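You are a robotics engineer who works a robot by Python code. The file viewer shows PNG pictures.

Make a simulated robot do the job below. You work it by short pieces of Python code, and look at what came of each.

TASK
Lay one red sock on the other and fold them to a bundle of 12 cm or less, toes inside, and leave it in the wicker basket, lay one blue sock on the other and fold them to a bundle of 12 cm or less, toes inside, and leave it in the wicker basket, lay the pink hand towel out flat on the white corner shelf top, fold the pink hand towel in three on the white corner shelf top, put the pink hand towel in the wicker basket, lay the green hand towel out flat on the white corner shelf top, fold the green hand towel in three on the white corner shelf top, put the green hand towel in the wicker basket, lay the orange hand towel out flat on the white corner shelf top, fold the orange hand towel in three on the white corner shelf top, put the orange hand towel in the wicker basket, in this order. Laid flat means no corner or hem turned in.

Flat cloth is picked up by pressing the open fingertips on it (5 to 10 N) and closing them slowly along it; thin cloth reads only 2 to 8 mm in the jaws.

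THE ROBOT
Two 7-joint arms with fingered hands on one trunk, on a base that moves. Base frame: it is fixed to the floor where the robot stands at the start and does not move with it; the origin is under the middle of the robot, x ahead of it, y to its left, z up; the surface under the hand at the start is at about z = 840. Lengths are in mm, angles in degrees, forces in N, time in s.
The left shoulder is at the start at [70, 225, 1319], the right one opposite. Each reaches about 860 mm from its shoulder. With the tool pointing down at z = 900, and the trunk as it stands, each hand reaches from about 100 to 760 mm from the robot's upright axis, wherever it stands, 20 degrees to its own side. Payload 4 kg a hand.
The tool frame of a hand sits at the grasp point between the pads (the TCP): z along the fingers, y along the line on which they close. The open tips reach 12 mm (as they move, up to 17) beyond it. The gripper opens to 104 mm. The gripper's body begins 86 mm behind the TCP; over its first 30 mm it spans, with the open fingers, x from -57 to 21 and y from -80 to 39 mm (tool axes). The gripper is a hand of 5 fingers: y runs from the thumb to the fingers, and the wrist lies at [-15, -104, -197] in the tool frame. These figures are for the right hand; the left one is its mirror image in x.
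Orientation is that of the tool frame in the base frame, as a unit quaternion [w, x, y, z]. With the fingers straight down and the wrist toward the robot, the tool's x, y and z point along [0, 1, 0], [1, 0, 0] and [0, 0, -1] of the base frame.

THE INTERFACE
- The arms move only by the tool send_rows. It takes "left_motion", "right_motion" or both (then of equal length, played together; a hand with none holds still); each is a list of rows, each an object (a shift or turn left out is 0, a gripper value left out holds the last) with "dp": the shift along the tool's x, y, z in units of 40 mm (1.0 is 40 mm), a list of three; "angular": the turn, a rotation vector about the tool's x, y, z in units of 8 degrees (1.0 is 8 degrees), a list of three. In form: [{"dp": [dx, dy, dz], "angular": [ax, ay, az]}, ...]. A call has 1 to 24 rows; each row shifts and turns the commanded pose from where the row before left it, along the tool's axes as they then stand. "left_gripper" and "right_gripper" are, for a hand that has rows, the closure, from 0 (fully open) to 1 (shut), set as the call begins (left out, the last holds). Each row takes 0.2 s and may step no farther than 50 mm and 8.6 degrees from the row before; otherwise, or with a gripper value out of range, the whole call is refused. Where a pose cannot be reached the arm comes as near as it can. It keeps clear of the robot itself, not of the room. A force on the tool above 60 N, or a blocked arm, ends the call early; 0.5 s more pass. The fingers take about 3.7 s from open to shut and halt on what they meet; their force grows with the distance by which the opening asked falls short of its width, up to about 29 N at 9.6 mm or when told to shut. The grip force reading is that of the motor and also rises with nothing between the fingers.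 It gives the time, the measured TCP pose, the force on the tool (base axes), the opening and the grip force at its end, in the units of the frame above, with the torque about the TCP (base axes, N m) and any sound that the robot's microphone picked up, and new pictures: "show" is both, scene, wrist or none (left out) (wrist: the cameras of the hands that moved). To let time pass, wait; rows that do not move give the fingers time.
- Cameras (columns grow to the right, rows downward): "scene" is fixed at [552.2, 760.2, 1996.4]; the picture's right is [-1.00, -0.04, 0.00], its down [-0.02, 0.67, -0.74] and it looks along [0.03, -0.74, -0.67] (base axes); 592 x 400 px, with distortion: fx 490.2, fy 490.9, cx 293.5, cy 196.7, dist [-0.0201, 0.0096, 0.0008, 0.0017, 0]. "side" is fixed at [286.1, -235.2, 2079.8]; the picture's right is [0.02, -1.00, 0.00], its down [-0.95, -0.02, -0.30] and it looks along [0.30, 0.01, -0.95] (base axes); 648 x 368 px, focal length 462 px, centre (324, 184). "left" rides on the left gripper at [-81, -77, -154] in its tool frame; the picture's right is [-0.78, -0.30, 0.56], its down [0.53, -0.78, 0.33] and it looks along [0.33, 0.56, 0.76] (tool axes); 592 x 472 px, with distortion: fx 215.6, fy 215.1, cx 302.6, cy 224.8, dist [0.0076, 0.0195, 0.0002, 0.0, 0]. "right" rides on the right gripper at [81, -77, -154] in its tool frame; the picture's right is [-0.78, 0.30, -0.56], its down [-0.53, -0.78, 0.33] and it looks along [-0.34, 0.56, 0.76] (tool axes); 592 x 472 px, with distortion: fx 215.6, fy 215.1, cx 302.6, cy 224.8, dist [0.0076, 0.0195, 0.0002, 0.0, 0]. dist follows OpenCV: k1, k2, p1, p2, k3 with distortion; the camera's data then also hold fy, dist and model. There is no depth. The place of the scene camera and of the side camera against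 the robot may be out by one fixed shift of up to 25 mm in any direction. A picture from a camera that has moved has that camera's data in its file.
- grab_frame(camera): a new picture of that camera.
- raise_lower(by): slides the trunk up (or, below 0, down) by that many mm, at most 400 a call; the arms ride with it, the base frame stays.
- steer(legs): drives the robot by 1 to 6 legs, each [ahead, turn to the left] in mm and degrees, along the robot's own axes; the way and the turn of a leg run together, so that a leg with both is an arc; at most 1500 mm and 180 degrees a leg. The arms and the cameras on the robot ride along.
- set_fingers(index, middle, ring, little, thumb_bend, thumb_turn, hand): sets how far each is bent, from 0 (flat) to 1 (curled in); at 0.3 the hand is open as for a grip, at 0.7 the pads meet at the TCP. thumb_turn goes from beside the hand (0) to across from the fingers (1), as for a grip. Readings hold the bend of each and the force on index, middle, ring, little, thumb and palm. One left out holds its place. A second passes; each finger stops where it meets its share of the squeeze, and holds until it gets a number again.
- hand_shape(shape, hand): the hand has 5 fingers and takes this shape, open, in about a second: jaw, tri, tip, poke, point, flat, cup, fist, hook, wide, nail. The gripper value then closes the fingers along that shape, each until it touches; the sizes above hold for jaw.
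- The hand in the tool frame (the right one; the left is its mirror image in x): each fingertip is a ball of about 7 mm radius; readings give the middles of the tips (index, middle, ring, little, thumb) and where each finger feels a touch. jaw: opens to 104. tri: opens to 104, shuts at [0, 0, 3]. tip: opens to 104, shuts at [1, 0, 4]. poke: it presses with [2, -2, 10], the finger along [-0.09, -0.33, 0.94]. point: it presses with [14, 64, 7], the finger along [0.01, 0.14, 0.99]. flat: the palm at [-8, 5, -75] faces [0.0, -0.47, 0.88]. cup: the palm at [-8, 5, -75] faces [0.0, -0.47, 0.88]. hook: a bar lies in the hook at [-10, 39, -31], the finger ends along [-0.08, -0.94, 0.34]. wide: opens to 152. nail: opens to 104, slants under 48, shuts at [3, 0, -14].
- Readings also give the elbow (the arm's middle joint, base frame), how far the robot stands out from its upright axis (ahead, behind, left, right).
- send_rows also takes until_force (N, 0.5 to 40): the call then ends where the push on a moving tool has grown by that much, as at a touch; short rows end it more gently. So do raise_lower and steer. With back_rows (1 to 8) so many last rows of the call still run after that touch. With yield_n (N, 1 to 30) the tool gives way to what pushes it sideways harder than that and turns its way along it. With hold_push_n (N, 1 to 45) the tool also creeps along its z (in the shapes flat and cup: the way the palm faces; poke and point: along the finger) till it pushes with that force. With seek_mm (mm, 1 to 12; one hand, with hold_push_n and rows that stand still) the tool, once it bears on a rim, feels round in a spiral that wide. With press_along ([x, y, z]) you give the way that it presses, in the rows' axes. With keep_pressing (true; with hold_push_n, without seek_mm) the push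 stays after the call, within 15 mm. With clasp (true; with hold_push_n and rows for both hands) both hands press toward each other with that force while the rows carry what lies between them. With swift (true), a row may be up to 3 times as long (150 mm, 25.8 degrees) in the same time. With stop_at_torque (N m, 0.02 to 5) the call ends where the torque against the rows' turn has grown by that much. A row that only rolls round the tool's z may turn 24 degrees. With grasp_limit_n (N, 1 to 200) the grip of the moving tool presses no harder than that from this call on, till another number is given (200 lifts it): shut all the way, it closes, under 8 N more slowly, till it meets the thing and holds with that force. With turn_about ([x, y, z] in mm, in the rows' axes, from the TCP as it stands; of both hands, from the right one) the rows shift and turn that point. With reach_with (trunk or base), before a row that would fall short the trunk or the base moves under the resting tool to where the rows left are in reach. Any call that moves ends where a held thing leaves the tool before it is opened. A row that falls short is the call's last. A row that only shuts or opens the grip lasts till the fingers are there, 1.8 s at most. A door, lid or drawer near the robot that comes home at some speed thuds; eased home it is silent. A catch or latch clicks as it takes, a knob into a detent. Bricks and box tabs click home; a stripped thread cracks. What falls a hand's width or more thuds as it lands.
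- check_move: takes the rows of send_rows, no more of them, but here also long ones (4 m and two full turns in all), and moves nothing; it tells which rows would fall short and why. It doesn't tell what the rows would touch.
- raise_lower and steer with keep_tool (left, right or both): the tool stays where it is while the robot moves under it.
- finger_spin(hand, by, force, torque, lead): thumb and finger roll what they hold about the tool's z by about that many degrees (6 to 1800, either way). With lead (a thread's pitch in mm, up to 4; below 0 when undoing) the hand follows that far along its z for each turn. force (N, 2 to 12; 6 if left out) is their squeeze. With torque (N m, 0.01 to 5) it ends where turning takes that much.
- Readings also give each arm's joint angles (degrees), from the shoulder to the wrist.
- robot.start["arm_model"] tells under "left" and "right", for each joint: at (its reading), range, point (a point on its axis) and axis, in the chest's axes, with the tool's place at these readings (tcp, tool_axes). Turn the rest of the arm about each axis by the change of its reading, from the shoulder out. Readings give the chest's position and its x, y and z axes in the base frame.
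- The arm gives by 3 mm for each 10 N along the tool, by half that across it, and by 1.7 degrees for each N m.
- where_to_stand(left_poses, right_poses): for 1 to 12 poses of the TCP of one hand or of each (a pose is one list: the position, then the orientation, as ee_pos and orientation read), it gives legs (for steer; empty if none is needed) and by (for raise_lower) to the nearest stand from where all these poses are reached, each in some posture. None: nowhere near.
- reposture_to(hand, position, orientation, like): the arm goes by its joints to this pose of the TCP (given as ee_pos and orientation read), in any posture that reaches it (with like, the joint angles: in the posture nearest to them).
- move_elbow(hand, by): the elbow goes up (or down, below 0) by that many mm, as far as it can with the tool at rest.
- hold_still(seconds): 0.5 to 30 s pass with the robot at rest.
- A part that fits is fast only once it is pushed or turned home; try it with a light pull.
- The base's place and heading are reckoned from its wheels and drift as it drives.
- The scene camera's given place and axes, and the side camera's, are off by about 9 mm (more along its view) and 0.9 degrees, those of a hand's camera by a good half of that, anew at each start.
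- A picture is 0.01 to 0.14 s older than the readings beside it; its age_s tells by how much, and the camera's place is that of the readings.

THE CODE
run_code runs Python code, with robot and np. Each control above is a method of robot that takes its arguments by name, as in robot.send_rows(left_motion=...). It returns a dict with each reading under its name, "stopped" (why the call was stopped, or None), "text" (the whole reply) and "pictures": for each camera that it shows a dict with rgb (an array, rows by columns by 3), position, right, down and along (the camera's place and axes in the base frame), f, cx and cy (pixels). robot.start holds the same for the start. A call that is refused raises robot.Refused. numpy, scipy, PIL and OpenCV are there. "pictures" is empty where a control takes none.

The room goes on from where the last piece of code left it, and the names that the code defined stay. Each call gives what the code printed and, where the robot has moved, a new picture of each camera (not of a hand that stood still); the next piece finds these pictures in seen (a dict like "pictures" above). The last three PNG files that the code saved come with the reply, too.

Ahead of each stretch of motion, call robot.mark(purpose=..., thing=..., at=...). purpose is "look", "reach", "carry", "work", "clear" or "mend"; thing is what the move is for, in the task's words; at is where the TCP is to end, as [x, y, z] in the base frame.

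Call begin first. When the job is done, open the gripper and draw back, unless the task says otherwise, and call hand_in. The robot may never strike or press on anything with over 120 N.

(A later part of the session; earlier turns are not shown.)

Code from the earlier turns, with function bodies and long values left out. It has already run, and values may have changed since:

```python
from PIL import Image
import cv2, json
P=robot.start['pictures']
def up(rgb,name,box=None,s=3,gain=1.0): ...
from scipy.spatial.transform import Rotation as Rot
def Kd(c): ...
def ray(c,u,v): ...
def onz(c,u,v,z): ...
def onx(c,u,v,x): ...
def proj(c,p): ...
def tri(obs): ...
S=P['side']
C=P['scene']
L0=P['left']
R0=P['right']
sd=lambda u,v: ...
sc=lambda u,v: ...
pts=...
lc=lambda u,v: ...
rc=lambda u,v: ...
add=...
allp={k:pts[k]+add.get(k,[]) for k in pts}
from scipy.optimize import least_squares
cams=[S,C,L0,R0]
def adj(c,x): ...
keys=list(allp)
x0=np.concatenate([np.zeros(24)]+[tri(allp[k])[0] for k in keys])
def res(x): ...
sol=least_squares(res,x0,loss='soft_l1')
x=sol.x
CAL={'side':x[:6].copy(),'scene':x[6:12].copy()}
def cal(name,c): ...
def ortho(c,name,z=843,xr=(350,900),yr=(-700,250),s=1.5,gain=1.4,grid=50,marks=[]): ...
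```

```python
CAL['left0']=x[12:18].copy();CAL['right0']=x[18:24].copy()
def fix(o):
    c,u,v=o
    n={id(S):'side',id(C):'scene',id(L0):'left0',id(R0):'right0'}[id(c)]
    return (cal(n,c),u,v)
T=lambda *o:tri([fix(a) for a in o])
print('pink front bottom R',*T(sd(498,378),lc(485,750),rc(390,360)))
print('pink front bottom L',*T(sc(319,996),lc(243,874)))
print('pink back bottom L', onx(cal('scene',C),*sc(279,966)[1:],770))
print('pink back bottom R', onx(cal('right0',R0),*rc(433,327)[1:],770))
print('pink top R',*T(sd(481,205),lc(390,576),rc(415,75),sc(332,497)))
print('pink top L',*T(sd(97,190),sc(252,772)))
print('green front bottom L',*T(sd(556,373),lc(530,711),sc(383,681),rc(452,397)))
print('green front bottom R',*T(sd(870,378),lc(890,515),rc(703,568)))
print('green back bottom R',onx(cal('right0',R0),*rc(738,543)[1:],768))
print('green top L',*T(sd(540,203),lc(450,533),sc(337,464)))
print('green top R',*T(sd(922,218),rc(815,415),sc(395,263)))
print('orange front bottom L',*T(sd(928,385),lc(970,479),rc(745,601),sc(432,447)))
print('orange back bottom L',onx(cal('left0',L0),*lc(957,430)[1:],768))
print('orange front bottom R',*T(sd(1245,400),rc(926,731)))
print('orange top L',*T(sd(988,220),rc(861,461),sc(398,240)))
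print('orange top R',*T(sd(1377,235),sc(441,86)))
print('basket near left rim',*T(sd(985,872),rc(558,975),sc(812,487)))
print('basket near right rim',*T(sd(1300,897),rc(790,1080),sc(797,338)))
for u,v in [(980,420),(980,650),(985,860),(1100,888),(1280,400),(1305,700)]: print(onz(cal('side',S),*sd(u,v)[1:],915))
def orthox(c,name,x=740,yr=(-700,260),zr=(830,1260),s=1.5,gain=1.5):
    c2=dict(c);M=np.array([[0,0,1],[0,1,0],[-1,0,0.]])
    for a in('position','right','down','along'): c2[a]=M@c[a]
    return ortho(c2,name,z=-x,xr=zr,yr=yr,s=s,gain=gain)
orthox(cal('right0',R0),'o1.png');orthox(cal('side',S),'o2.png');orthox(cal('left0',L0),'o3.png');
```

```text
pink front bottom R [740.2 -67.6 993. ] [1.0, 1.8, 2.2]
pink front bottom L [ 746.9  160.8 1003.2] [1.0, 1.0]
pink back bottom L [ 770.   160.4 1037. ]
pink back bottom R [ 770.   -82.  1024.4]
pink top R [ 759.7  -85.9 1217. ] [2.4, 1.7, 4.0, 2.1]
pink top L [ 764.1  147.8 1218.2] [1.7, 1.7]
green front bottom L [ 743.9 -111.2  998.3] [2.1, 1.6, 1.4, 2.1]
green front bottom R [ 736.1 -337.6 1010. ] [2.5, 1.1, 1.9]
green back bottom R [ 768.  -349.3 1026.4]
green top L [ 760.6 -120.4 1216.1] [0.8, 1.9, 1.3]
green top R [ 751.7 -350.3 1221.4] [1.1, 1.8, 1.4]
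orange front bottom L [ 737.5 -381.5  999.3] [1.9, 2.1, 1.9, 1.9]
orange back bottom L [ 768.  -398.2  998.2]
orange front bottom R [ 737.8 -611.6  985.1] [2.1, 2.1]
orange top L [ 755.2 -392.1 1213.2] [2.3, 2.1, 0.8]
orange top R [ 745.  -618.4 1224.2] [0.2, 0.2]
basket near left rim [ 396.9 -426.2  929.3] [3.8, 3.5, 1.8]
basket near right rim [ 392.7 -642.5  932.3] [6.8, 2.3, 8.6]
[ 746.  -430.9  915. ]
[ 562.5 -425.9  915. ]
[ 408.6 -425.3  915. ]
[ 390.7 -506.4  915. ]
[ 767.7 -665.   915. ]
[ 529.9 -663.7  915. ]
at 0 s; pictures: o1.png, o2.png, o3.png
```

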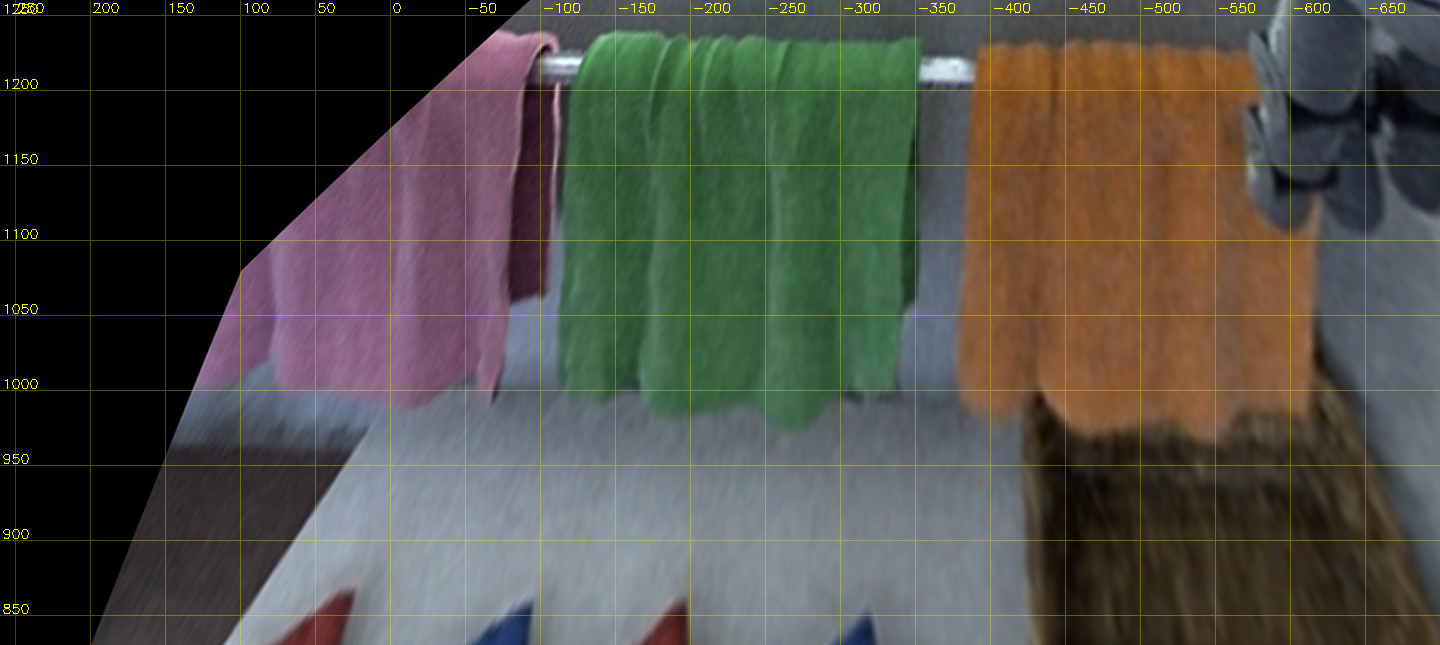

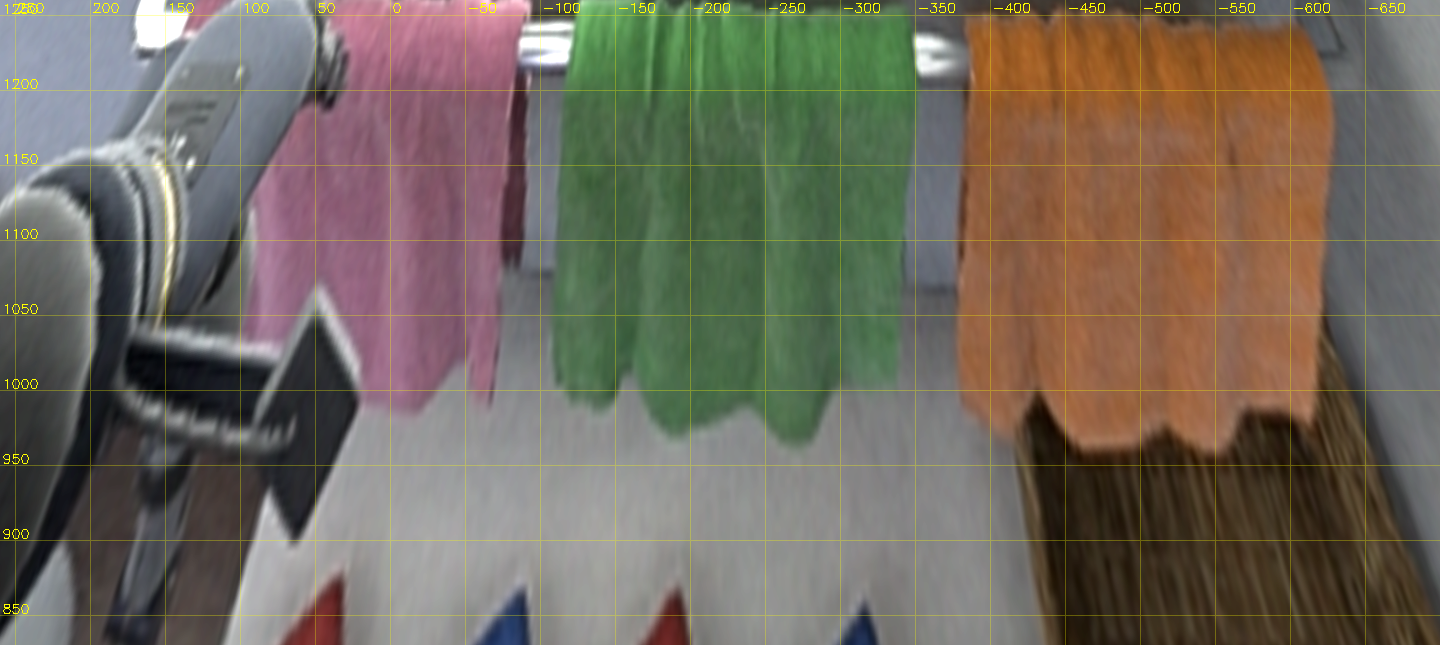

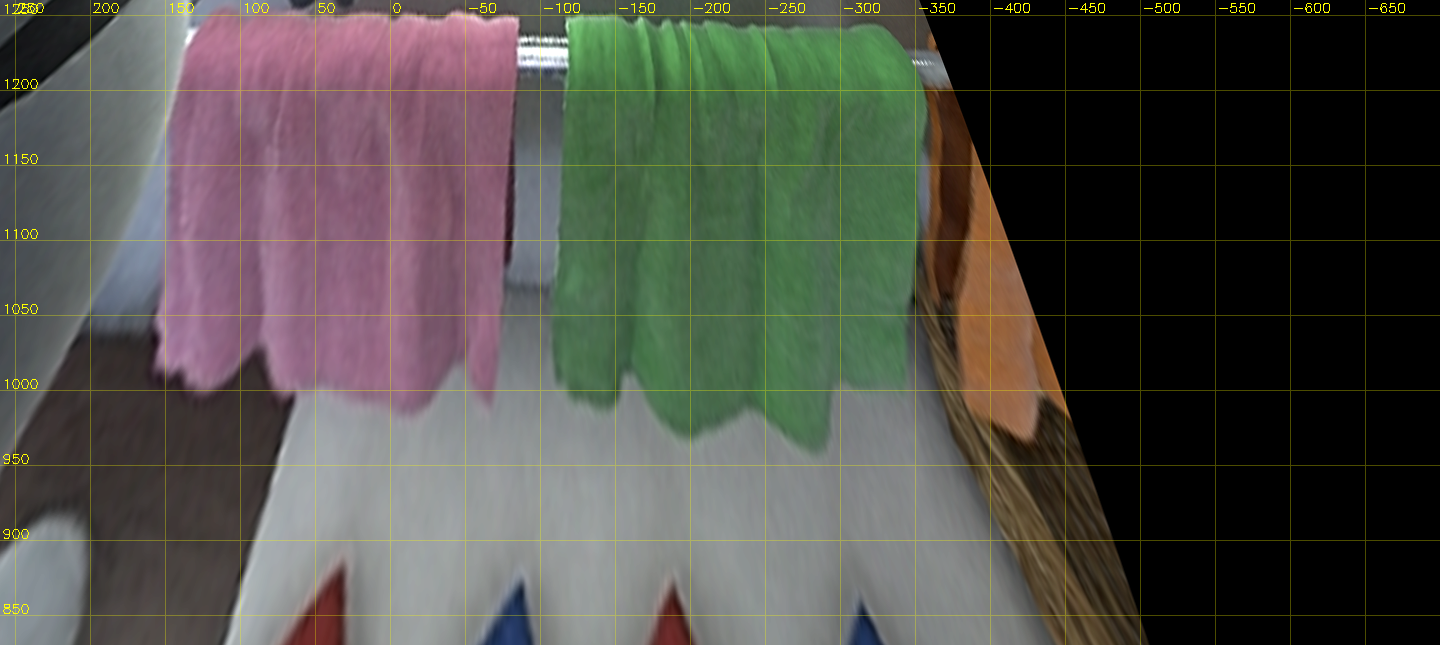

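```python
AM=robot.start['arm_model']
def fk(h,q):
    m=AM[h];Rm=np.eye(3);t=np.zeros(3);P_=[];A_=[]
    for i in range(7):
        a=Rm@np.array(m['axis'][i]);a/=np.linalg.norm(a);p=Rm@np.array(m['point'][i])+t
        P_.append(p);A_.append(a)
        Q=Rot.from_rotvec(a*np.radians(q[i]-m['at'][i])).as_matrix()
        Rm=Q@Rm;t=Q@(t-p)+p
    return Rm@np.array(m['tcp'])+t,Rm@np.array(m['tool_axes']).T,np.array(P_),np.array(A_)
def ik(h,p,Rm,q0,it=80,mid=0.0):
    rg=np.array(AM[h]['range']);q=np.array(q0,float)
    for k in range(it):
        pp,RR,P_,A_=fk(h,q)
        e=np.r_[(p-pp)/200,Rot.from_matrix(Rm@RR.T).as_rotvec()]
        if np.linalg.norm(e)<1e-3 and (mid==0 or k>25): break
        J=np.vstack([np.cross(A_,pp-P_).T/200,A_.T])
        Ji=J.T@np.linalg.inv(J@J.T+2e-3*np.eye(6))
        dq=Ji@e
        if mid and k<it-15:
            s=(q-rg.mean(1))/(rg[:,1]-rg[:,0])*2
            dq+=(np.eye(7)-np.linalg.pinv(J)@J)@(-mid*s**3)
        dq*=min(1,.35/np.abs(dq).max())
        q=np.clip(q+np.degrees(dq),rg[:,0]+2,rg[:,1]-2)
    pp,RR,P_,A_=fk(h,q)
    return q,np.linalg.norm(p-pp),np.degrees(Rot.from_matrix(Rm@RR.T).magnitude()),P_
Rz=lambda a:Rot.from_euler('z',a,degrees=True).as_matrix()
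Ry=lambda a:Rot.from_euler('y',a,degrees=True).as_matrix()
Rx=lambda a:Rot.from_euler('x',a,degrees=True).as_matrix()
D0=np.array([[0,1,0],[1,0,0],[0,0,-1.]]).T
down=lambda yaw:Rz(yaw)@D0
def frame(y,z):
    z=np.array(z,float);z/=np.linalg.norm(z);y=np.array(y,float);y-=z*(y@z);y/=np.linalg.norm(y)
    return np.stack([np.cross(y,z),y,z],1)
def shake(h,a,pitch=0,yaw=0):
    s=1 if h=='right' else -1;a=np.radians(a)
    return Rz(yaw)@Ry(pitch)@frame([np.sin(a),-s*np.cos(a),0],[np.cos(a),s*np.sin(a),0])
for h in('left','right'):
    for el in (2,20,40,90):
        _,_,P_,_=fk(h,[30,20,0,el,0,0,0]);print(h,el,np.linalg.norm(P_[5]-P_[1]),P_[3],P_[5])
for z in(150,250,350):
    print(z,[onz(cal('side',S),u,v,z) for u,v in[(262,330),(199,366),(324,366)]])
print('cabinet',T(sd(75,672),lc(303,1157)), onz(cal('side',S),*sd(100,830)[1:],740))
print('door foot',onz(cal('side',S),428,333,0),onz(cal('scene',C),362,307,0),onz(cal('scene',C),470,312,0))
up(S['rgb'],'side.png',None,2.2,1.8);up(C['rgb'],'scene.png',None,2.2,1.8)
```

```text
left 2 640.5450980950411 [ 242.2  338.1 -258.5] [ 380.2  444.2 -515.8]
left 20 637.1833649891965 [ 242.2  338.1 -258.5] [ 457.9  440.  -457.5]
left 40 615.081786215155 [ 242.2  338.1 -258.5] [ 519.2  423.7 -370.2]
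left 90 481.02586785615284 [ 242.2  338.1 -258.5] [ 520.1  345.  -119.7]
right 2 640.7111106358451 [ 242.2 -337.7 -258.5] [ 380.5 -443.9 -515.6]
right 20 637.3020796976666 [ 242.2 -337.7 -258.5] [ 458.1 -439.6 -457.3]
right 40 615.1447776658806 [ 242.2 -337.7 -258.5] [ 519.3 -423.2 -370. ]
right 90 480.94622739183114 [ 242.2 -337.7 -258.5] [ 520.  -344.4 -119.5]
150 [array([267.1,  13.5, 150. ]), array([127.6, 251.5, 150. ]), array([ 138.4, -237.1,  150. ])]
250 [array([267.6,   0.5, 250. ]), array([135.3, 226.2, 250. ]), array([ 145.6, -237.1,  250. ])]
350 [array([268.1, -12.5, 350. ]), array([143. , 200.9, 350. ]), array([ 152.7, -237.2,  350. ])]
cabinet (array([537.4, 255.6, 887.5]), [0.1, 0.1]) [436.9 276.8 740. ]
door foot [ 269.7 -680.7    0. ] [ 250.7 -665.3    0. ] [-271.  -661.7    0. ]
at 0 s; pictures: side.png, scene.png
```

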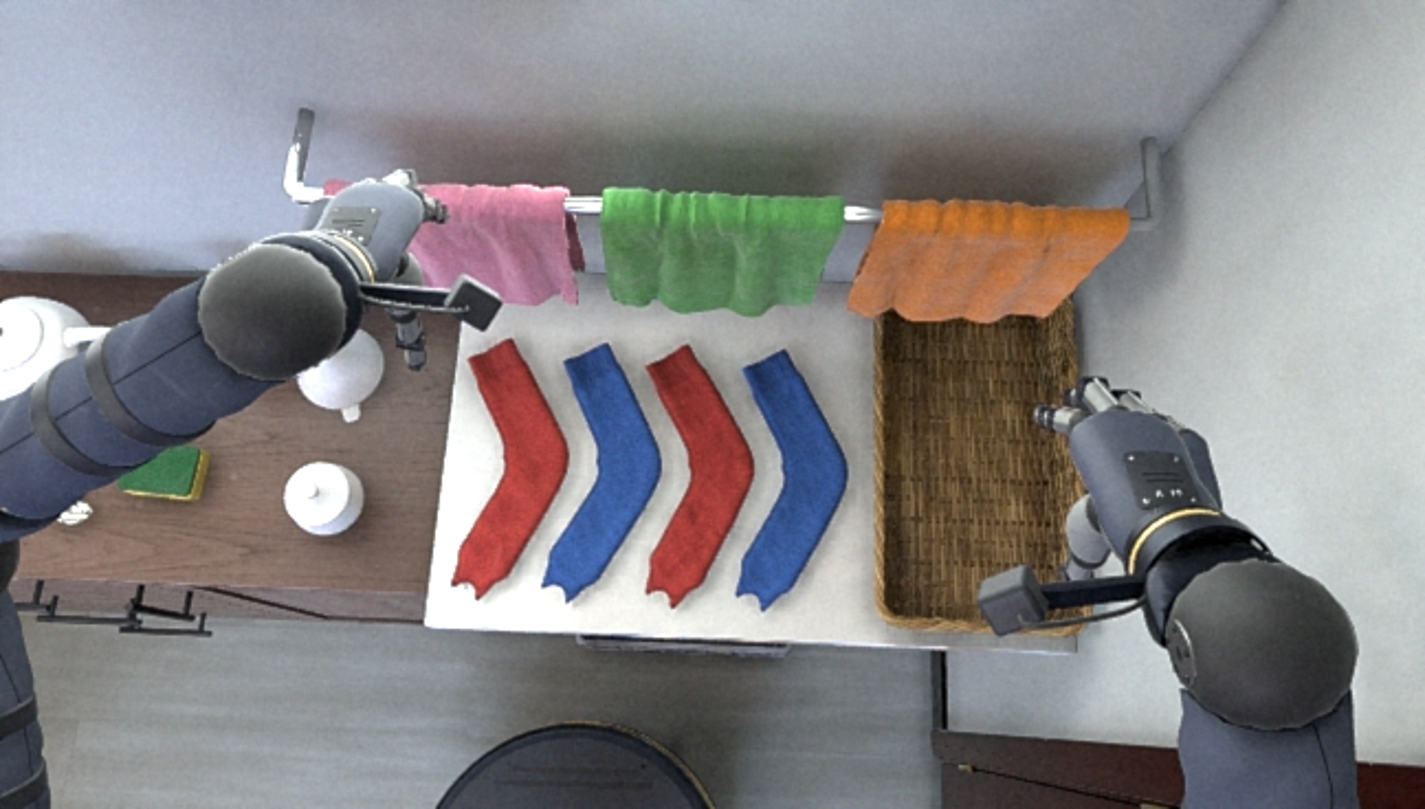

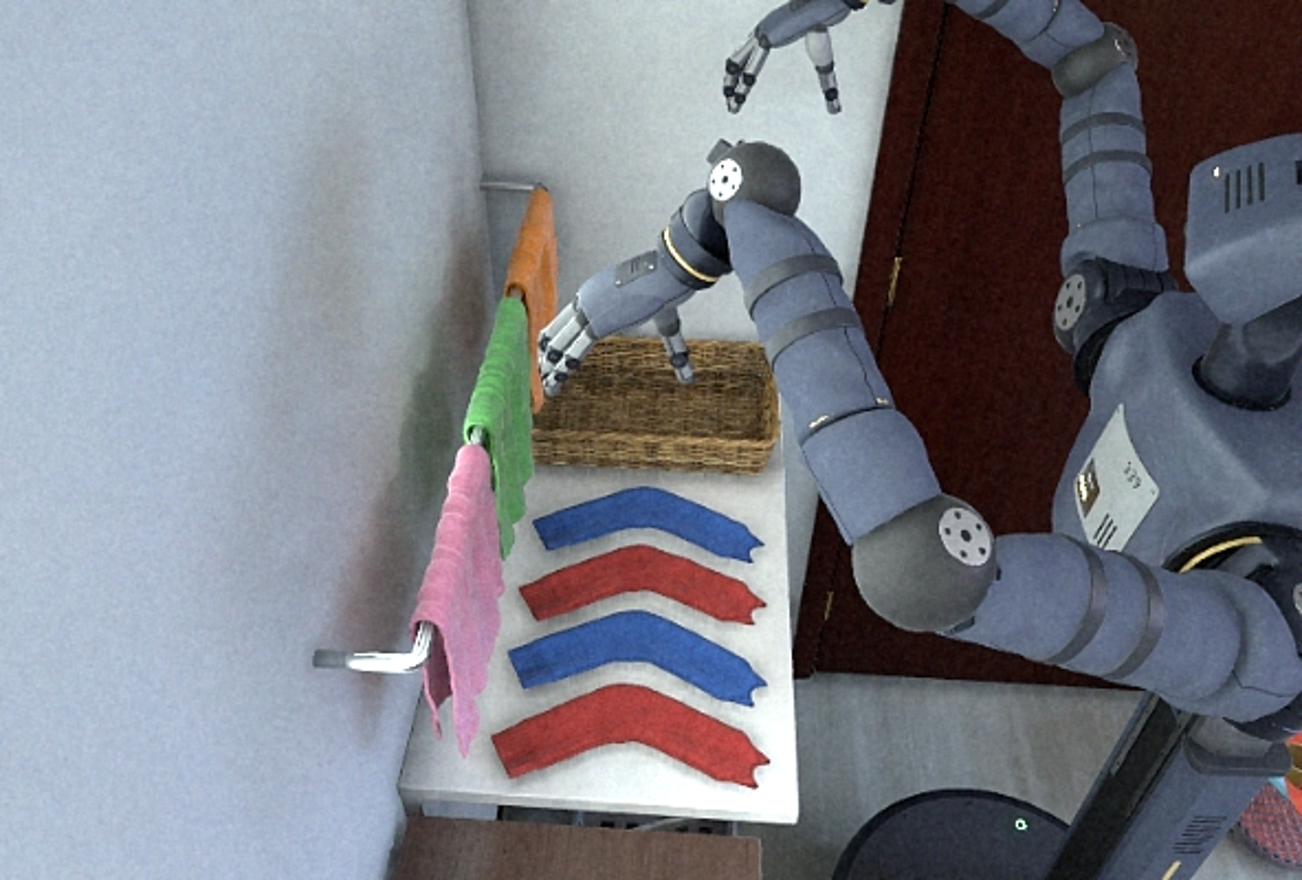

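```python
KL={'cuff r1':((700,50,850),down(-63)),'cuff r2':((697,-186,850),down(-63)),'cuff b2':((697,-310,850),down(-63)),'fold':((540,0,880),down(-90)),
'pinkL':((742,145,1015),shake('left',50)),'greenL':((742,-125,1015),shake('left',50)),'orTop':((754,-410,1165),shake('left',55)),
'laystart':((650,-350,1280),shake('left',45,45,-90)),'layend':((650,50,860),shake('left',40,80,-90)),
'f1':((650,40,850),down(-90)),'f2':((650,-350,850),down(-90)),'bask':((670,-540,880),down(-60))}
KR={'toe r1':((465,45,850),down(68)),'toe r2':((465,-190,850),down(68)),'toe b2':((465,-300,850),down(68)),'fold':((610,0,880),down(90)),
'pinkR':((740,-52,1010),shake('right',50)),'greenR':((738,-322,1020),shake('right',50)),
'laystart':((400,-350,1280),shake('right',45,45,-90)),'layend':((400,50,860),shake('right',40,80,-90)),
'f1':((400,40,850),down(-90)),'f1b':((400,40,850),down(0)),'f2':((400,-350,850),down(-90)),'f2b':((400,-350,850),down(0)),'bask':((450,-540,880),down(0)),'basksock':((700,-520,880),down(0))}
def tochest(p,Rm,st):
    x,y,hd,z=st;Q=Rz(hd);return Q.T@(np.array(p,float)-[x,y,z]),Q.T@Rm
def evalst(st,verbose=True):
    for h,K in(('left',KL),('right',KR)):
        for k,(p,Rm) in K.items():
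            pc,Rc=tochest(p,Rm,st);best=None
            for q0 in([40,30,0,70,0,0,0],[50,40,-40,70,-90,60,-60],[50,40,40,70,90,-60,60],AM[h]['at']):
                q,ep,er,P_=ik(h,pc,Rc,q0,mid=.15)
                rg=np.array(AM[h]['range']);m=np.min(np.minimum(q-rg[:,0],rg[:,1]-q))
                sc_=ep+er-m*.01
                if best is None or sc_<best[0]: best=(sc_,q,ep,er,P_,m)
            _,q,ep,er,P_,m=best
            el=Rz(st[2])@P_[3]+[st[0],st[1],st[3]]
            print(h,k.ljust(9),'err %.0f %.0f'%(ep,er),'d %.0f'%np.linalg.norm(P_[5]-P_[1]),q.round(),'marg %.0f'%m,'elbow',el.round())
evalst((84,-71,-40,1270))
r=robot.check_move(left_motion=[{'dp':[0,-2,5],'angular':[0,0,0]}]);print(r)
```

```text
left cuff r1   err 0 0 d 453 [-16.  37.  30.  97.  65. -71. -44.] marg 44 elbow [ 373.  248. 1016.]
left cuff r2   err 0 0 d 464 [ 22.  51. -34.  95.  53. -50.   2.] marg 49 elbow [ 516.  186. 1076.]
left cuff b2   err 0 0 d 515 [ 35.  32. -39.  80.  42. -56.   4.] marg 55 elbow [ 524.   68. 1044.]
left fold      err 0 0 d 337 [-32.  33.  29. 124.  71. -78. -52.] marg 20 elbow [ 305.  282. 1029.]
left pinkL     err 0 0 d 408 [-11.   0.  66. 108.  82. -38.  23.] marg 23 elbow [255. 106. 944.]
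left greenL    err 0 0 d 383 [ -3. -15.  29. 114.  15. -15.  64.] marg 8 elbow [231.  -3. 949.]
left orTop     err 0 0 d 471 [ 29. -11.  -7.  93. -53. -43. 128.] marg 12 elbow [ 376. -106.  998.]
left laystart  err 0 0 d 520 [  91.   46.  -64.   79.  -74.   75. -109.] marg 40 elbow [ 612.   71. 1284.]
left layend    err 0 0 d 462 [  15.   85.  -46.   95.  -88.   54. -136.] marg 36 elbow [ 511.  292. 1234.]
left f1        err 0 0 d 451 [-19.  42.  26.  98.  79. -78. -66.] marg 37 elbow [ 381.  269. 1036.]
left f2        err 0 0 d 536 [ 47.  32. -57.  74.  68. -51. -24.] marg 55 elbow [ 553.   42. 1081.]
left bask      err 0 0 d 638 [ 65.  -9. -37.  18.  30. -44.  -0.] marg 14 elbow [ 470. -185. 1145.]
right toe r1    err 38 3 d 549 [ 36. -21. -86.  69.  48. -61. -22.] marg 2 elbow [ 219. -299. 1029.]
right toe r2    err 0 0 d 499 [ 49.   6. -80.  85.  71. -60. -38.] marg 29 elbow [ 178. -460. 1057.]
right toe b2    err 0 0 d 512 [ 55.  16. -80.  81.  86. -60. -53.] marg 39 elbow [ 152. -512. 1086.]
right fold      err 180 14 d 618 [ 61. -21. -90.  38. -84.  64. 115.] marg 2 elbow [ 284. -353. 1126.]
right pinkR     err 116 8 d 617 [  45.  -21.  -81.   39.  -81.  -21. -146.] marg 2 elbow [ 245. -321. 1059.]
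right greenR    err 0 0 d 611 [  64.   -4.  -97.   42. -109.  -22.  -85.] marg 19 elbow [ 247. -442. 1126.]
right laystart  err 0 0 d 386 [ 140.    3. -100.  113.  -75.  102.   56.] marg 13 elbow [ 160. -426. 1520.]
right layend    err 185 17 d 544 [  24.  -21. -100.   71. -157.  111.   65.] marg 2 elbow [ 171. -259.  993.]
right f1        err 245 21 d 580 [ -11.  -21.  -76.   58.  -54. -113.  115.] marg 2 elbow [  41. -150.  973.]
right f1b       err 5 0 d 489 [ -6. -21. -80.  88. -32. -78.  37.] marg 2 elbow [  58. -164.  970.]
right f2        err 0 0 d 453 [  79.   -0. -121.   97. -121.   96.  -22.] marg 19 elbow [ 251. -482. 1199.]
right f2b       err 0 0 d 384 [ 18.  23. -50. 114.  19. -71.  17.] marg 30 elbow [   3. -444.  979.]
right bask      err 0 0 d 482 [ 40.  33. -50.  90.  50. -58.   0.] marg 54 elbow [  36. -540. 1060.]
right basksock  err 55 1 d 634 [ 66.  -7. -72.  24.  71. -39. -15.] marg 16 elbow [ 260. -436. 1143.]
{'stopped': None, 'text': 'every row is in reach\nleft fingertips at the last pose, as now bent (base frame): [[571.0, -19.0, 1181.0], [573.0, -2.0, 1180.0], [574.0, 15.0, 1184.0], [571.0, 30.0, 1203.0], [455.0, -13.0, 1181.0]]', 'every row is in reach': '', 'left fingertips at the last pose, as now bent (base frame)': [[571.0, -19.0, 1181.0], [573.0, -2.0, 1180.0], [574.0, 15.0, 1184.0], [571.0, 30.0, 1203.0], [455.0, -13.0, 1181.0]], 'pictures': {}}
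at 0 s; pictures: scene, side
```

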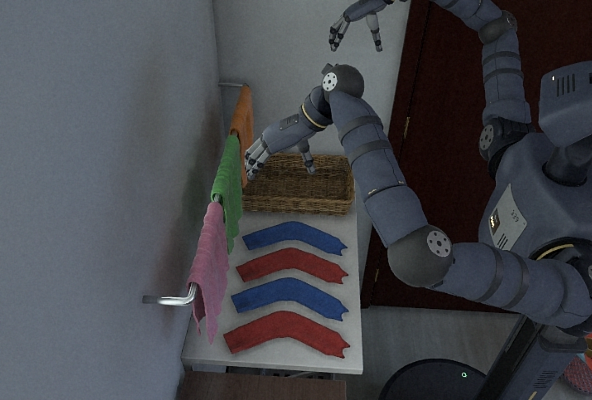

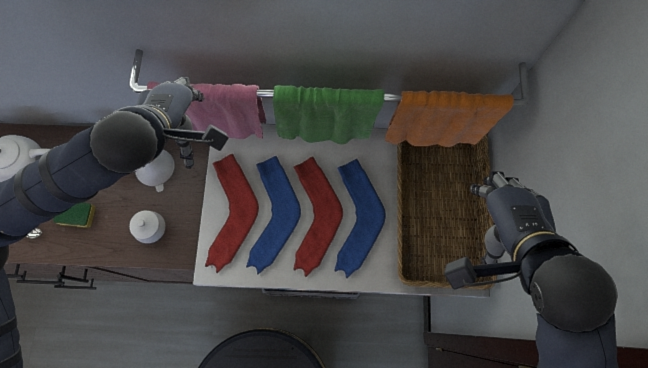

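```python
def feas(h,p,Rm,st):
    pc,Rc=tochest(p,Rm,st);s=1 if h=='left' else -1
    W=pc+Rc@np.array([15*s,-104,-197]);ax=Rc@np.array([0,.6,.8]);Sh=np.array([70,225*s,0.])
    d=np.linalg.norm(W-Sh);a,b=330,311
    if d>625 or d<240: return False
    n=(W-Sh)/d;l=(a*a-b*b+d*d)/(2*d);r=np.sqrt(a*a-l*l)
    e1=np.cross(n,[0,0,1.]);e1/=np.linalg.norm(e1);e2=np.cross(n,e1)
    t=np.radians(np.arange(0,360,5))[:,None]
    E=Sh+l*n+r*(np.cos(t)*e1+np.sin(t)*e2)
    ok=((E-Sh)[:,1]*s>-330*np.sin(np.radians(17)))&(((W-E)@ax)/b>np.cos(np.radians(105)))&(E[:,2]<(Sh+l*n)[2]+.6*r)
    M=(E+W)/2
    ok&=(np.hypot(M[:,0],M[:,1])>220)&(np.hypot(E[:,0],E[:,1])>230)
    return ok.sum()>2 and np.hypot(W[0],W[1])>230
KR['f1c']=((400,40,850),down(90));KR['f2c']=((400,-350,850),down(90));KR['layend2']=((400,50,860),shake('right',40,80,-45));KR['basksock']=((735,-590,890),Ry(-20)@down(0))
KL['bask2']=((670,-540,880),down(-30))
for y0 in(-60,0,60):
  print('y0',y0)
  for h,K in(('left',KL),('right',KR)):
    for k,(p,Rm) in K.items():
        print('  ',h[0],k.ljust(9),''.join(('#' if feas(h,p,Rm,(90,y0,hd,1250)) else '+' if any(feas(h,p,Rm,(90,y0,hd,z)) for z in(1120,1380)) else '.')+('|' if hd%30==0 else '') for hd in range(30,-91,-5)))
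```

```text
y0 -60
   l cuff r1   .|+#####|######|######|######|
   l cuff r2   .|....##|######|######|######|
   l cuff b2   .|......|+#####|######|######|
   l fold      #|######|######|######|######|
   l pinkL     #|######|######|######|######|
   l greenL    .|+#####|######|######|######|
   l orTop     .|......|..####|######|######|
   l laystart  .|......|.+####|######|######|
   l layend    .|.++###|######|######|######|
   l f1        .|+#####|######|######|######|
   l f2        .|......|.++###|######|######|
   l bask      .|......|......|.+####|######|
   l bask2     .|......|......|.+####|######|
   r toe r1    #|######|######|......|......|
   r toe r2    #|######|######|#####.|......|
   r toe b2    #|######|######|######|......|
   r fold      #|######|###+..|......|......|
   r pinkR     #|######|######|......|......|
   r greenR    #|######|######|###+..|......|
   r laystart  +|......|......|......|......|
   r layend    #|######|......|......|......|
   r f1        #|###+..|......|......|......|
   r f1b       .|......|......|......|......|
   r f2        +|######|######|######|......|
   r f2b       #|######|######|######|#####.|
   r bask      #|######|######|######|##+...|
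   r basksock  #|######|####++|......|......|
   r f1c       #|######|######|......|......|
   r f2c       #|######|######|######|#.....|
   r layend2   #|######|##....|......|......|
y0 0
   l cuff r1   .|.+####|######|######|######|
   l cuff r2   .|.....+|######|######|######|
   l cuff b2   .|......|..+###|######|######|
   l fold      #|######|######|######|######|
   l pinkL     #|######|######|######|######|
   l greenL    .|..####|######|######|######|
   l orTop     .|......|...###|######|######|
   l laystart  .|......|...+##|######|######|
   l layend    .|..+###|######|######|######|
   l f1        .|.+####|######|######|######|
   l f2        .|......|...++#|######|######|
   l bask      .|......|......|....+#|######|
   l bask2     .|......|......|....+#|######|
   r toe r1    #|######|######|##....|......|
   r toe r2    #|######|######|######|......|
   r toe b2    #|######|######|######|+.....|
   r fold      #|######|####+.|......|......|
   r pinkR     #|######|######|#.....|......|
   r greenR    #|######|######|##++..|......|
   r laystart  +|++++++|++....|...+++|##....|
   r layend    #|######|##+...|......|......|
   r f1        #|#####.|......|......|......|
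   r f1b       .|......|......|......|......|
   r f2        #|######|######|######|#.....|
   r f2b       #|######|######|######|#####.|
   r bask      #|######|######|######|#+....|
   r basksock  #|######|##++..|......|......|
   r f1c       #|######|######|##....|......|
   r f2c       #|######|######|######|#.....|
   r layend2   #|######|#####.|......|......|
y0 60
   l cuff r1   .|.+####|######|######|######|
   l cuff r2   .|......|+#####|######|######|
   l cuff b2   .|......|....+#|######|######|
   l fold      .|######|######|######|######|
   l pinkL     #|######|######|######|######|
   l greenL    .|...+##|######|######|######|
   l orTop     .|......|.....#|######|######|
   l laystart  .|......|.....+|######|######|
   l layend    .|...+##|######|######|######|
   l f1        .|.+####|######|######|######|
   l f2        .|......|.....+|+#####|######|
   l bask      .|......|......|......|+#####|
   l bask2     .|......|......|......|.+####|
   r toe r1    #|######|######|###...|......|
   r toe r2    #|######|######|######|+.....|
   r toe b2    #|######|######|######|......|
   r fold      #|######|#####+|......|......|
   r pinkR     #|######|######|##....|......|
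   r greenR    #|######|######|#++...|......|
   r laystart  +|+++++#|#+++++|++####|###...|
   r layend    #|######|#####+|......|......|
   r f1        #|######|#+....|......|......|
   r f1b       .|......|......|......|......|
   r f2        #|######|######|######|##....|
   r f2b       #|######|######|######|####+.|
   r bask      #|######|######|#####+|......|
   r basksock  +|####++|+.....|......|......|
   r f1c       #|######|######|####..|......|
   r f2c       #|######|######|#####+|+.....|
   r layend2   #|######|######|##....|......|
at 0 s; pictures: none, as the robot has not moved
```

```python
from scipy.spatial.transform import Slerp
ST=dict(robot.start)
def q2R(q): return Rot.from_quat([q[1],q[2],q[3],q[0]]).as_matrix()
def R2q(Rm):
    q=Rot.from_matrix(Rm).as_quat();return [float(q[3]),float(q[0]),float(q[1]),float(q[2])]
def pose(h): return np.array(ST[h+'_ee_pos'],float),q2R(ST[h+'_orientation'])
def upd(r,v=True):
    for k in r:
        if k not in('pictures',): ST[k]=r[k]
    if v: brief(r)
    return r
def brief(r):
    print('t',r.get('time_s'),'stopped:',r.get('stopped'),'| base',ST['robot x, y, heading'],'chest z',ST['chest position'][2])
    for h in('left','right'):
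        if h+'_ee_pos' in r:
            p,Rm=pose(h)
            print(' ',h,p,'z',np.round(Rm[:,2],2).tolist(),'y',np.round(Rm[:,1],2).tolist(),'F',r[h+'_contact_force'],'gap',r[h+'_finger_gap'],'gF',r[h+'_gripper_force'],'ff',r.get(h+'_finger forces'))
            print('     q',r.get(h+'_joint angles'),'elb',r.get(h+'_elbow'))
    ex=[l for l in r['text'].split('\n') if not l.startswith(('left_','right_','time_s','trunk travel','robot x','stands out','chest'))]
    if ex: print('  ',ex)
def torows(p,Rm,seq):
    rows=[]
    for p2,R2 in seq:
        rows.append({'dp':(Rm.T@(p2-p)/40).tolist(),'angular':(np.degrees(Rot.from_matrix(Rm.T@R2).as_rotvec())/8).tolist()})
        p,Rm=p2,R2
    return rows
def lerp(a,b,t):
    return a[0]+(b[0]-a[0])*t,a[1]@Rot.from_rotvec(t*Rot.from_matrix(a[1].T@b[1]).as_rotvec()).as_matrix()
def plan(L=None,R=None,step=35,astep=7.5,start=None):
    """waypoint lists (p,R) per hand, equal length; step may be a list per segment"""
    W={h:w for h,w in(('left',L),('right',R)) if w is not None}
    cur={h:(start[h] if start else pose(h)) for h in W};seq={h:[] for h in W}
    n=len(next(iter(W.values())))
    for i in range(n):
        s=step[i] if hasattr(step,'__len__') else step
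        tg={h:(np.array(W[h][i][0],float),W[h][i][1] if W[h][i][1] is not None else cur[h][1]) for h in W}
        m=max(max(np.linalg.norm(tg[h][0]-cur[h][0])/s,np.degrees(Rot.from_matrix(cur[h][1].T@tg[h][1]).magnitude())/astep) for h in W)
        m=max(1,int(np.ceil(m-1e-6)))
        for h in W:
            seq[h]+=[lerp(cur[h],tg[h],(k+1)/m) for k in range(m)];cur[h]=tg[h]
    return seq
def check(seq):
    kw={}
    for h,s in seq.items():
        if len(s)>24: s=[s[i] for i in np.unique(np.linspace(0,len(s)-1,24).round().astype(int))]
        kw[h+'_motion']=torows(*pose(h),s)
    t=robot.check_move(**kw)['text']
    t=' / '.join(l for l in t.split('\n') if 'fingertips at' not in l);print('check:',t);return t.startswith('every row') and 'short' not in t
def run(seq,gl=None,gr=None,v=True,**kw):
    n=len(next(iter(seq.values())));nc=int(np.ceil(n/24));b=np.linspace(0,n,nc+1).round().astype(int)
    for c in range(nc):
        a=dict(kw)
        for h,s in seq.items(): a[h+'_motion']=torows(*pose(h),s[b[c]:b[c+1]])
        if gl is not None: a['left_gripper']=gl
        if gr is not None: a['right_gripper']=gr
        r=upd(robot.send_rows(**a),False)
        if r['stopped']: break
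    if v: brief(r)
    return r
def go(L=None,R=None,step=35,astep=7.5,gl=None,gr=None,chk=True,v=True,**kw):
    seq=plan(L,R,step,astep)
    if chk and not check(seq): raise RuntimeError('not in reach')
    return run(seq,gl,gr,v,**kw)
def stand():
    x,y,hd=ST['robot x, y, heading'];return (x,y,hd,ST['chest position'][2])
HL=(np.array([520,150,1130.]),down(-43));HR=(np.array([400,-30,1080.]),down(88))
for h,H,q0 in(('left',HL,[10,45,-10,100,60,-60,-10]),('right',HR,[45,20,-70,90,70,-60,-30])):
    q,ep,er,P_=ik(h,*tochest(*H,stand()),q0,mid=.1);print(h,q.round(),ep,er)
    if h=='left': qL=q
    for t in np.linspace(0,1,9):
        pp,RR,P_,_=fk(h,np.array(AM[h]['at'])*(1-t)+q*t);o=np.array([0,0,1319])
        print('  tcp',pp+o,'fingers',pp+o+RR@[0,74,5],'elbow',P_[3]+o)
check(plan(R=[HR]))
```

```text
left [ 55.  44. -43. 113.  66. -81.  11.] 0.011712178107443566 0.002441482852844729
  tcp [ 593.   -12.8 1383.9] fingers [ 667.   -12.9 1379. ] elbow [ 371.1  259.  1450.7]
  tcp [ 543.9 -110.9 1379. ] fingers [ 613.1 -125.4 1356.4] elbow [ 381.5  284.3 1412. ]
  tcp [ 502.5 -153.1 1449.4] fingers [ 557.  -184.5 1410.2] elbow [ 385.   309.3 1372.4]
  tcp [ 519.9 -123.1 1536.1] fingers [ 550.1 -175.  1492.5] elbow [ 381.7  333.9 1333.4]
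  tcp [ 593.5  -45.3 1565.7] fingers [ 600.3 -113.9 1538.4] elbow [ 371.7  357.9 1296.2]
  tcp [ 673.2   38.  1503.4] fingers [ 673.2  -36.1 1506. ] elbow [ 355.7  381.2 1262. ]
  tcp [ 700.1   96.  1371.7] fingers [ 715.2   27.9 1396.8] elbow [ 334.3  403.6 1232.2]
  tcp [ 644.9  125.7 1228.8] fingers [ 685.2   67.7 1251.4] elbow [ 308.5  424.9 1207.4]
  tcp [ 521.2  147.3 1130.2] fingers [ 575.3   96.8 1125.2] elbow [ 279.5  445.1 1188.6]
right [ 60.  39. -63. 120.  82. -71. -15.] 0.0007907342939289467 0.00018367169951613395
  tcp [ 427.6 -464.  1430.4] fingers [ 501.6 -464.1 1425.3] elbow [  59.1 -518.9 1469.7]
  tcp [ 430.2 -484.4 1354.8] fingers [ 503.8 -480.9 1346.3] elbow [  60.3 -540.8 1415.8]
  tcp [ 439.4 -472.9 1278.7] fingers [ 511.8 -461.6 1267.4] elbow [  73.2 -552.6 1361.4]
  tcp [ 452.5 -431.9 1210.5] fingers [ 522.1 -409.5 1198. ] elbow [  97.5 -554.1 1310.1]
  tcp [ 464.4 -366.8 1156.3] fingers [ 528.4 -331.2 1144.4] elbow [ 131.5 -545.1 1265.3]
  tcp [ 469.4 -285.4 1118.7] fingers [ 523.9 -236.1 1108.9] elbow [ 172.7 -526.  1229.8]
  tcp [ 462.  -196.6 1096.5] fingers [ 502.8 -135.  1089.5] elbow [ 218.  -497.7 1205.6]
  tcp [ 439.3 -109.5 1085.6] fingers [ 462.4  -39.2 1080.7] elbow [ 264.1 -461.1 1193.7]
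  tcp [ 401.2  -32.7 1080.2] fingers [ 403.8   41.3 1075.2] elbow [ 307.4 -417.7 1193.9]
check: every row is in reach
at 0 s; pictures: scene, side
```

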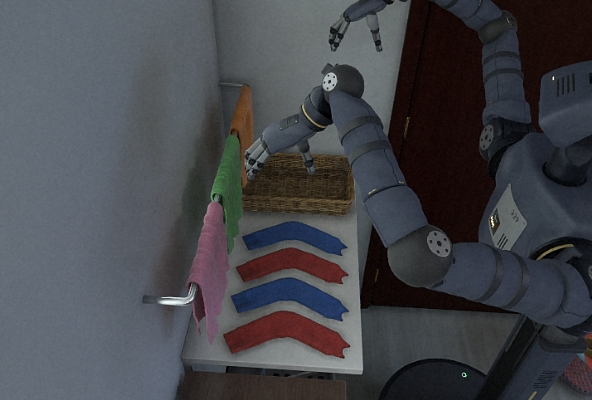

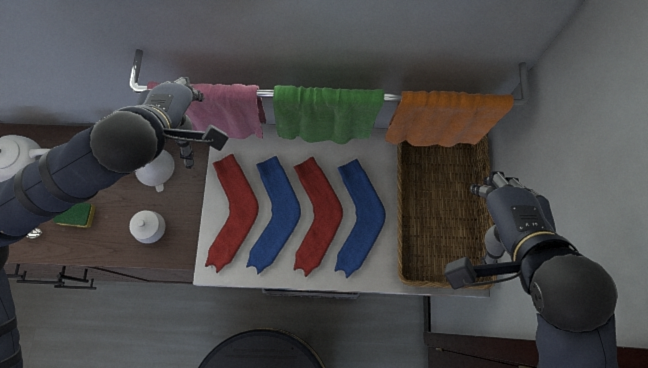

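```python
HL=(np.array([480,120,1150.]),down(-43));HR=(np.array([390,-60,1090.]),down(88))
qL,ep,er,P_=ik('left',*tochest(*HL,stand()),[55,44,-43,113,66,-81,11],mid=.05);print(qL,ep)
robot.mark(purpose='reach',thing='red sock',at=HL[0].tolist())
r=upd(robot.reposture_to(hand='left',position=HL[0].tolist(),orientation=R2q(HL[1]),like=qL.tolist()))
robot.mark(purpose='reach',thing='red sock',at=HR[0].tolist())
r=go(R=[HR],step=40,gr=0.3)
```

```text
[ 61.7  45.7 -50.1 121.7  67.7 -81.4  22. ] 0.0020551778022370403
t 4.7 stopped: None | base [-1.2, 2.7, -0.0] chest z 1319.4
  left [ 480.1  120.2 1149.8] z [0.0, 0.0, -1.0] y [0.73, -0.68, 0.0] F [1.4, 3.7, 0.9] gap 103.7 gF 0.1 ff [0.0, 0.0, 0.0, 0.0, 0.1, 0.0]
     q [61.2, 46.3, -49.6, 122.1, 67.7, -81.4, 21.8] elb [286.0, 453.0, 1215.0]
  right [ 428.3 -464.8 1429.7] z [-0.0, -0.0, -1.0] y [1.0, -0.0, -0.0] F [-0.4, -1.9, -1.7] gap 103.7 gF 0.1 ff [0.0, 0.0, 0.1, 0.0, 0.1, 0.1]
     q [11.1, 115.6, 20.9, 92.1, 112.7, -82.5, 10.9] elb [59.0, -519.0, 1469.0]
check: every row is in reach
t 8.1 stopped: None | base [-1.2, 2.7, -0.0] chest z 1319.4
  left [ 480.3  120.2 1149.9] z [0.0, 0.0, -1.0] y [0.73, -0.68, 0.0] F [0.0, 1.7, 0.7] gap 103.7 gF 0.0 ff [0.1, 0.1, 0.1, 0.0, 0.0, 0.0]
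     q [61.2, 46.2, -49.7, 122.0, 67.7, -81.4, 21.8] elb [286.0, 453.0, 1215.0]
  right [ 389.   -59.  1089.7] z [-0.0, -0.0, -1.0] y [0.03, 1.0, -0.0] F [0.3, -1.2, -2.7] gap 69.9 gF 0.0 ff [0.0, 0.0, 0.0, 0.0, 0.0, 0.0]
     q [-59.1, 142.6, 46.9, 123.6, 120.8, -23.8, -30.9] elb [310.0, -414.0, 1447.0]
   ["right joints allow a turn about the tool's z of: [0.0, -30.0]"]
at 8 s; pictures: scene, right, left, side
```

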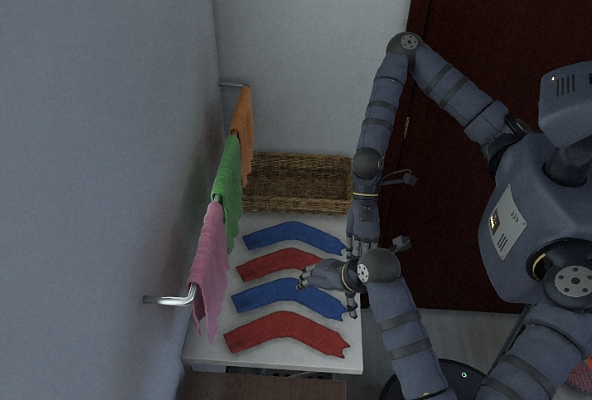

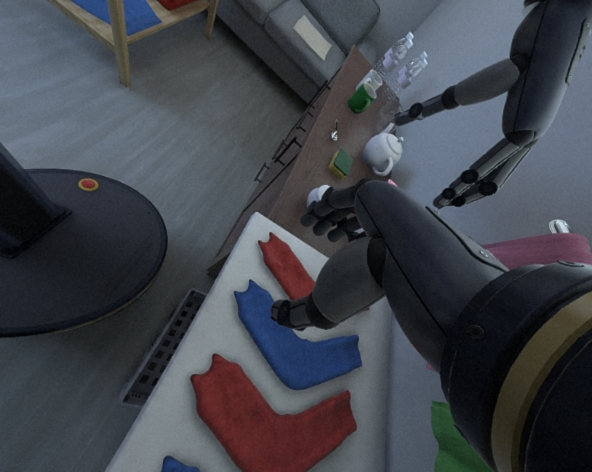

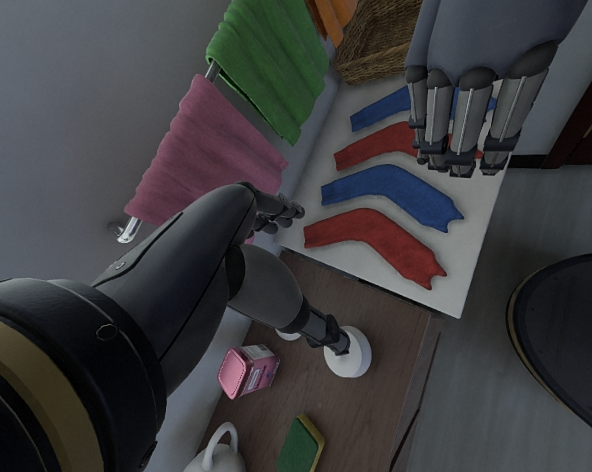

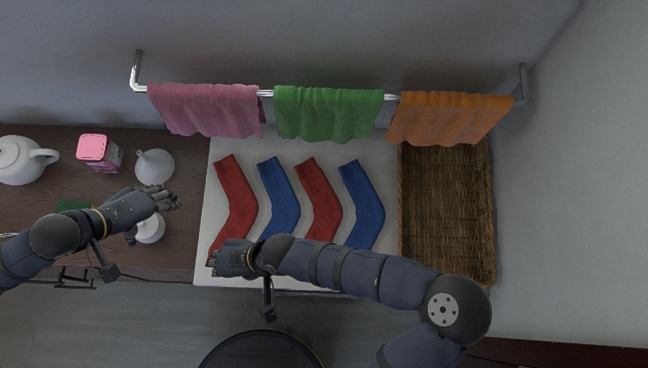

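```python
R1=seen['right'];L1=seen['left'];S1=seen['side']
print('crate',tri([(R1,192,289),(cal('side',S),*sd(500,918)[1:])]),tri([(R1,121,402),(cal('side',S),*sd(830,940)[1:])]))
up(R1['rgb'],'r.png',(100,190,400,472),4.5,1.7)
up(L1['rgb'],'l.png',(260,60,530,340),4.5,1.7)
```

```text
crate (array([428. ,  59.6, -99.4]), [7.7, 7.7]) (array([ 399.5, -368.3,  104.4]), [2.3, 2.3])
at 8 s; pictures: r.png, l.png
```

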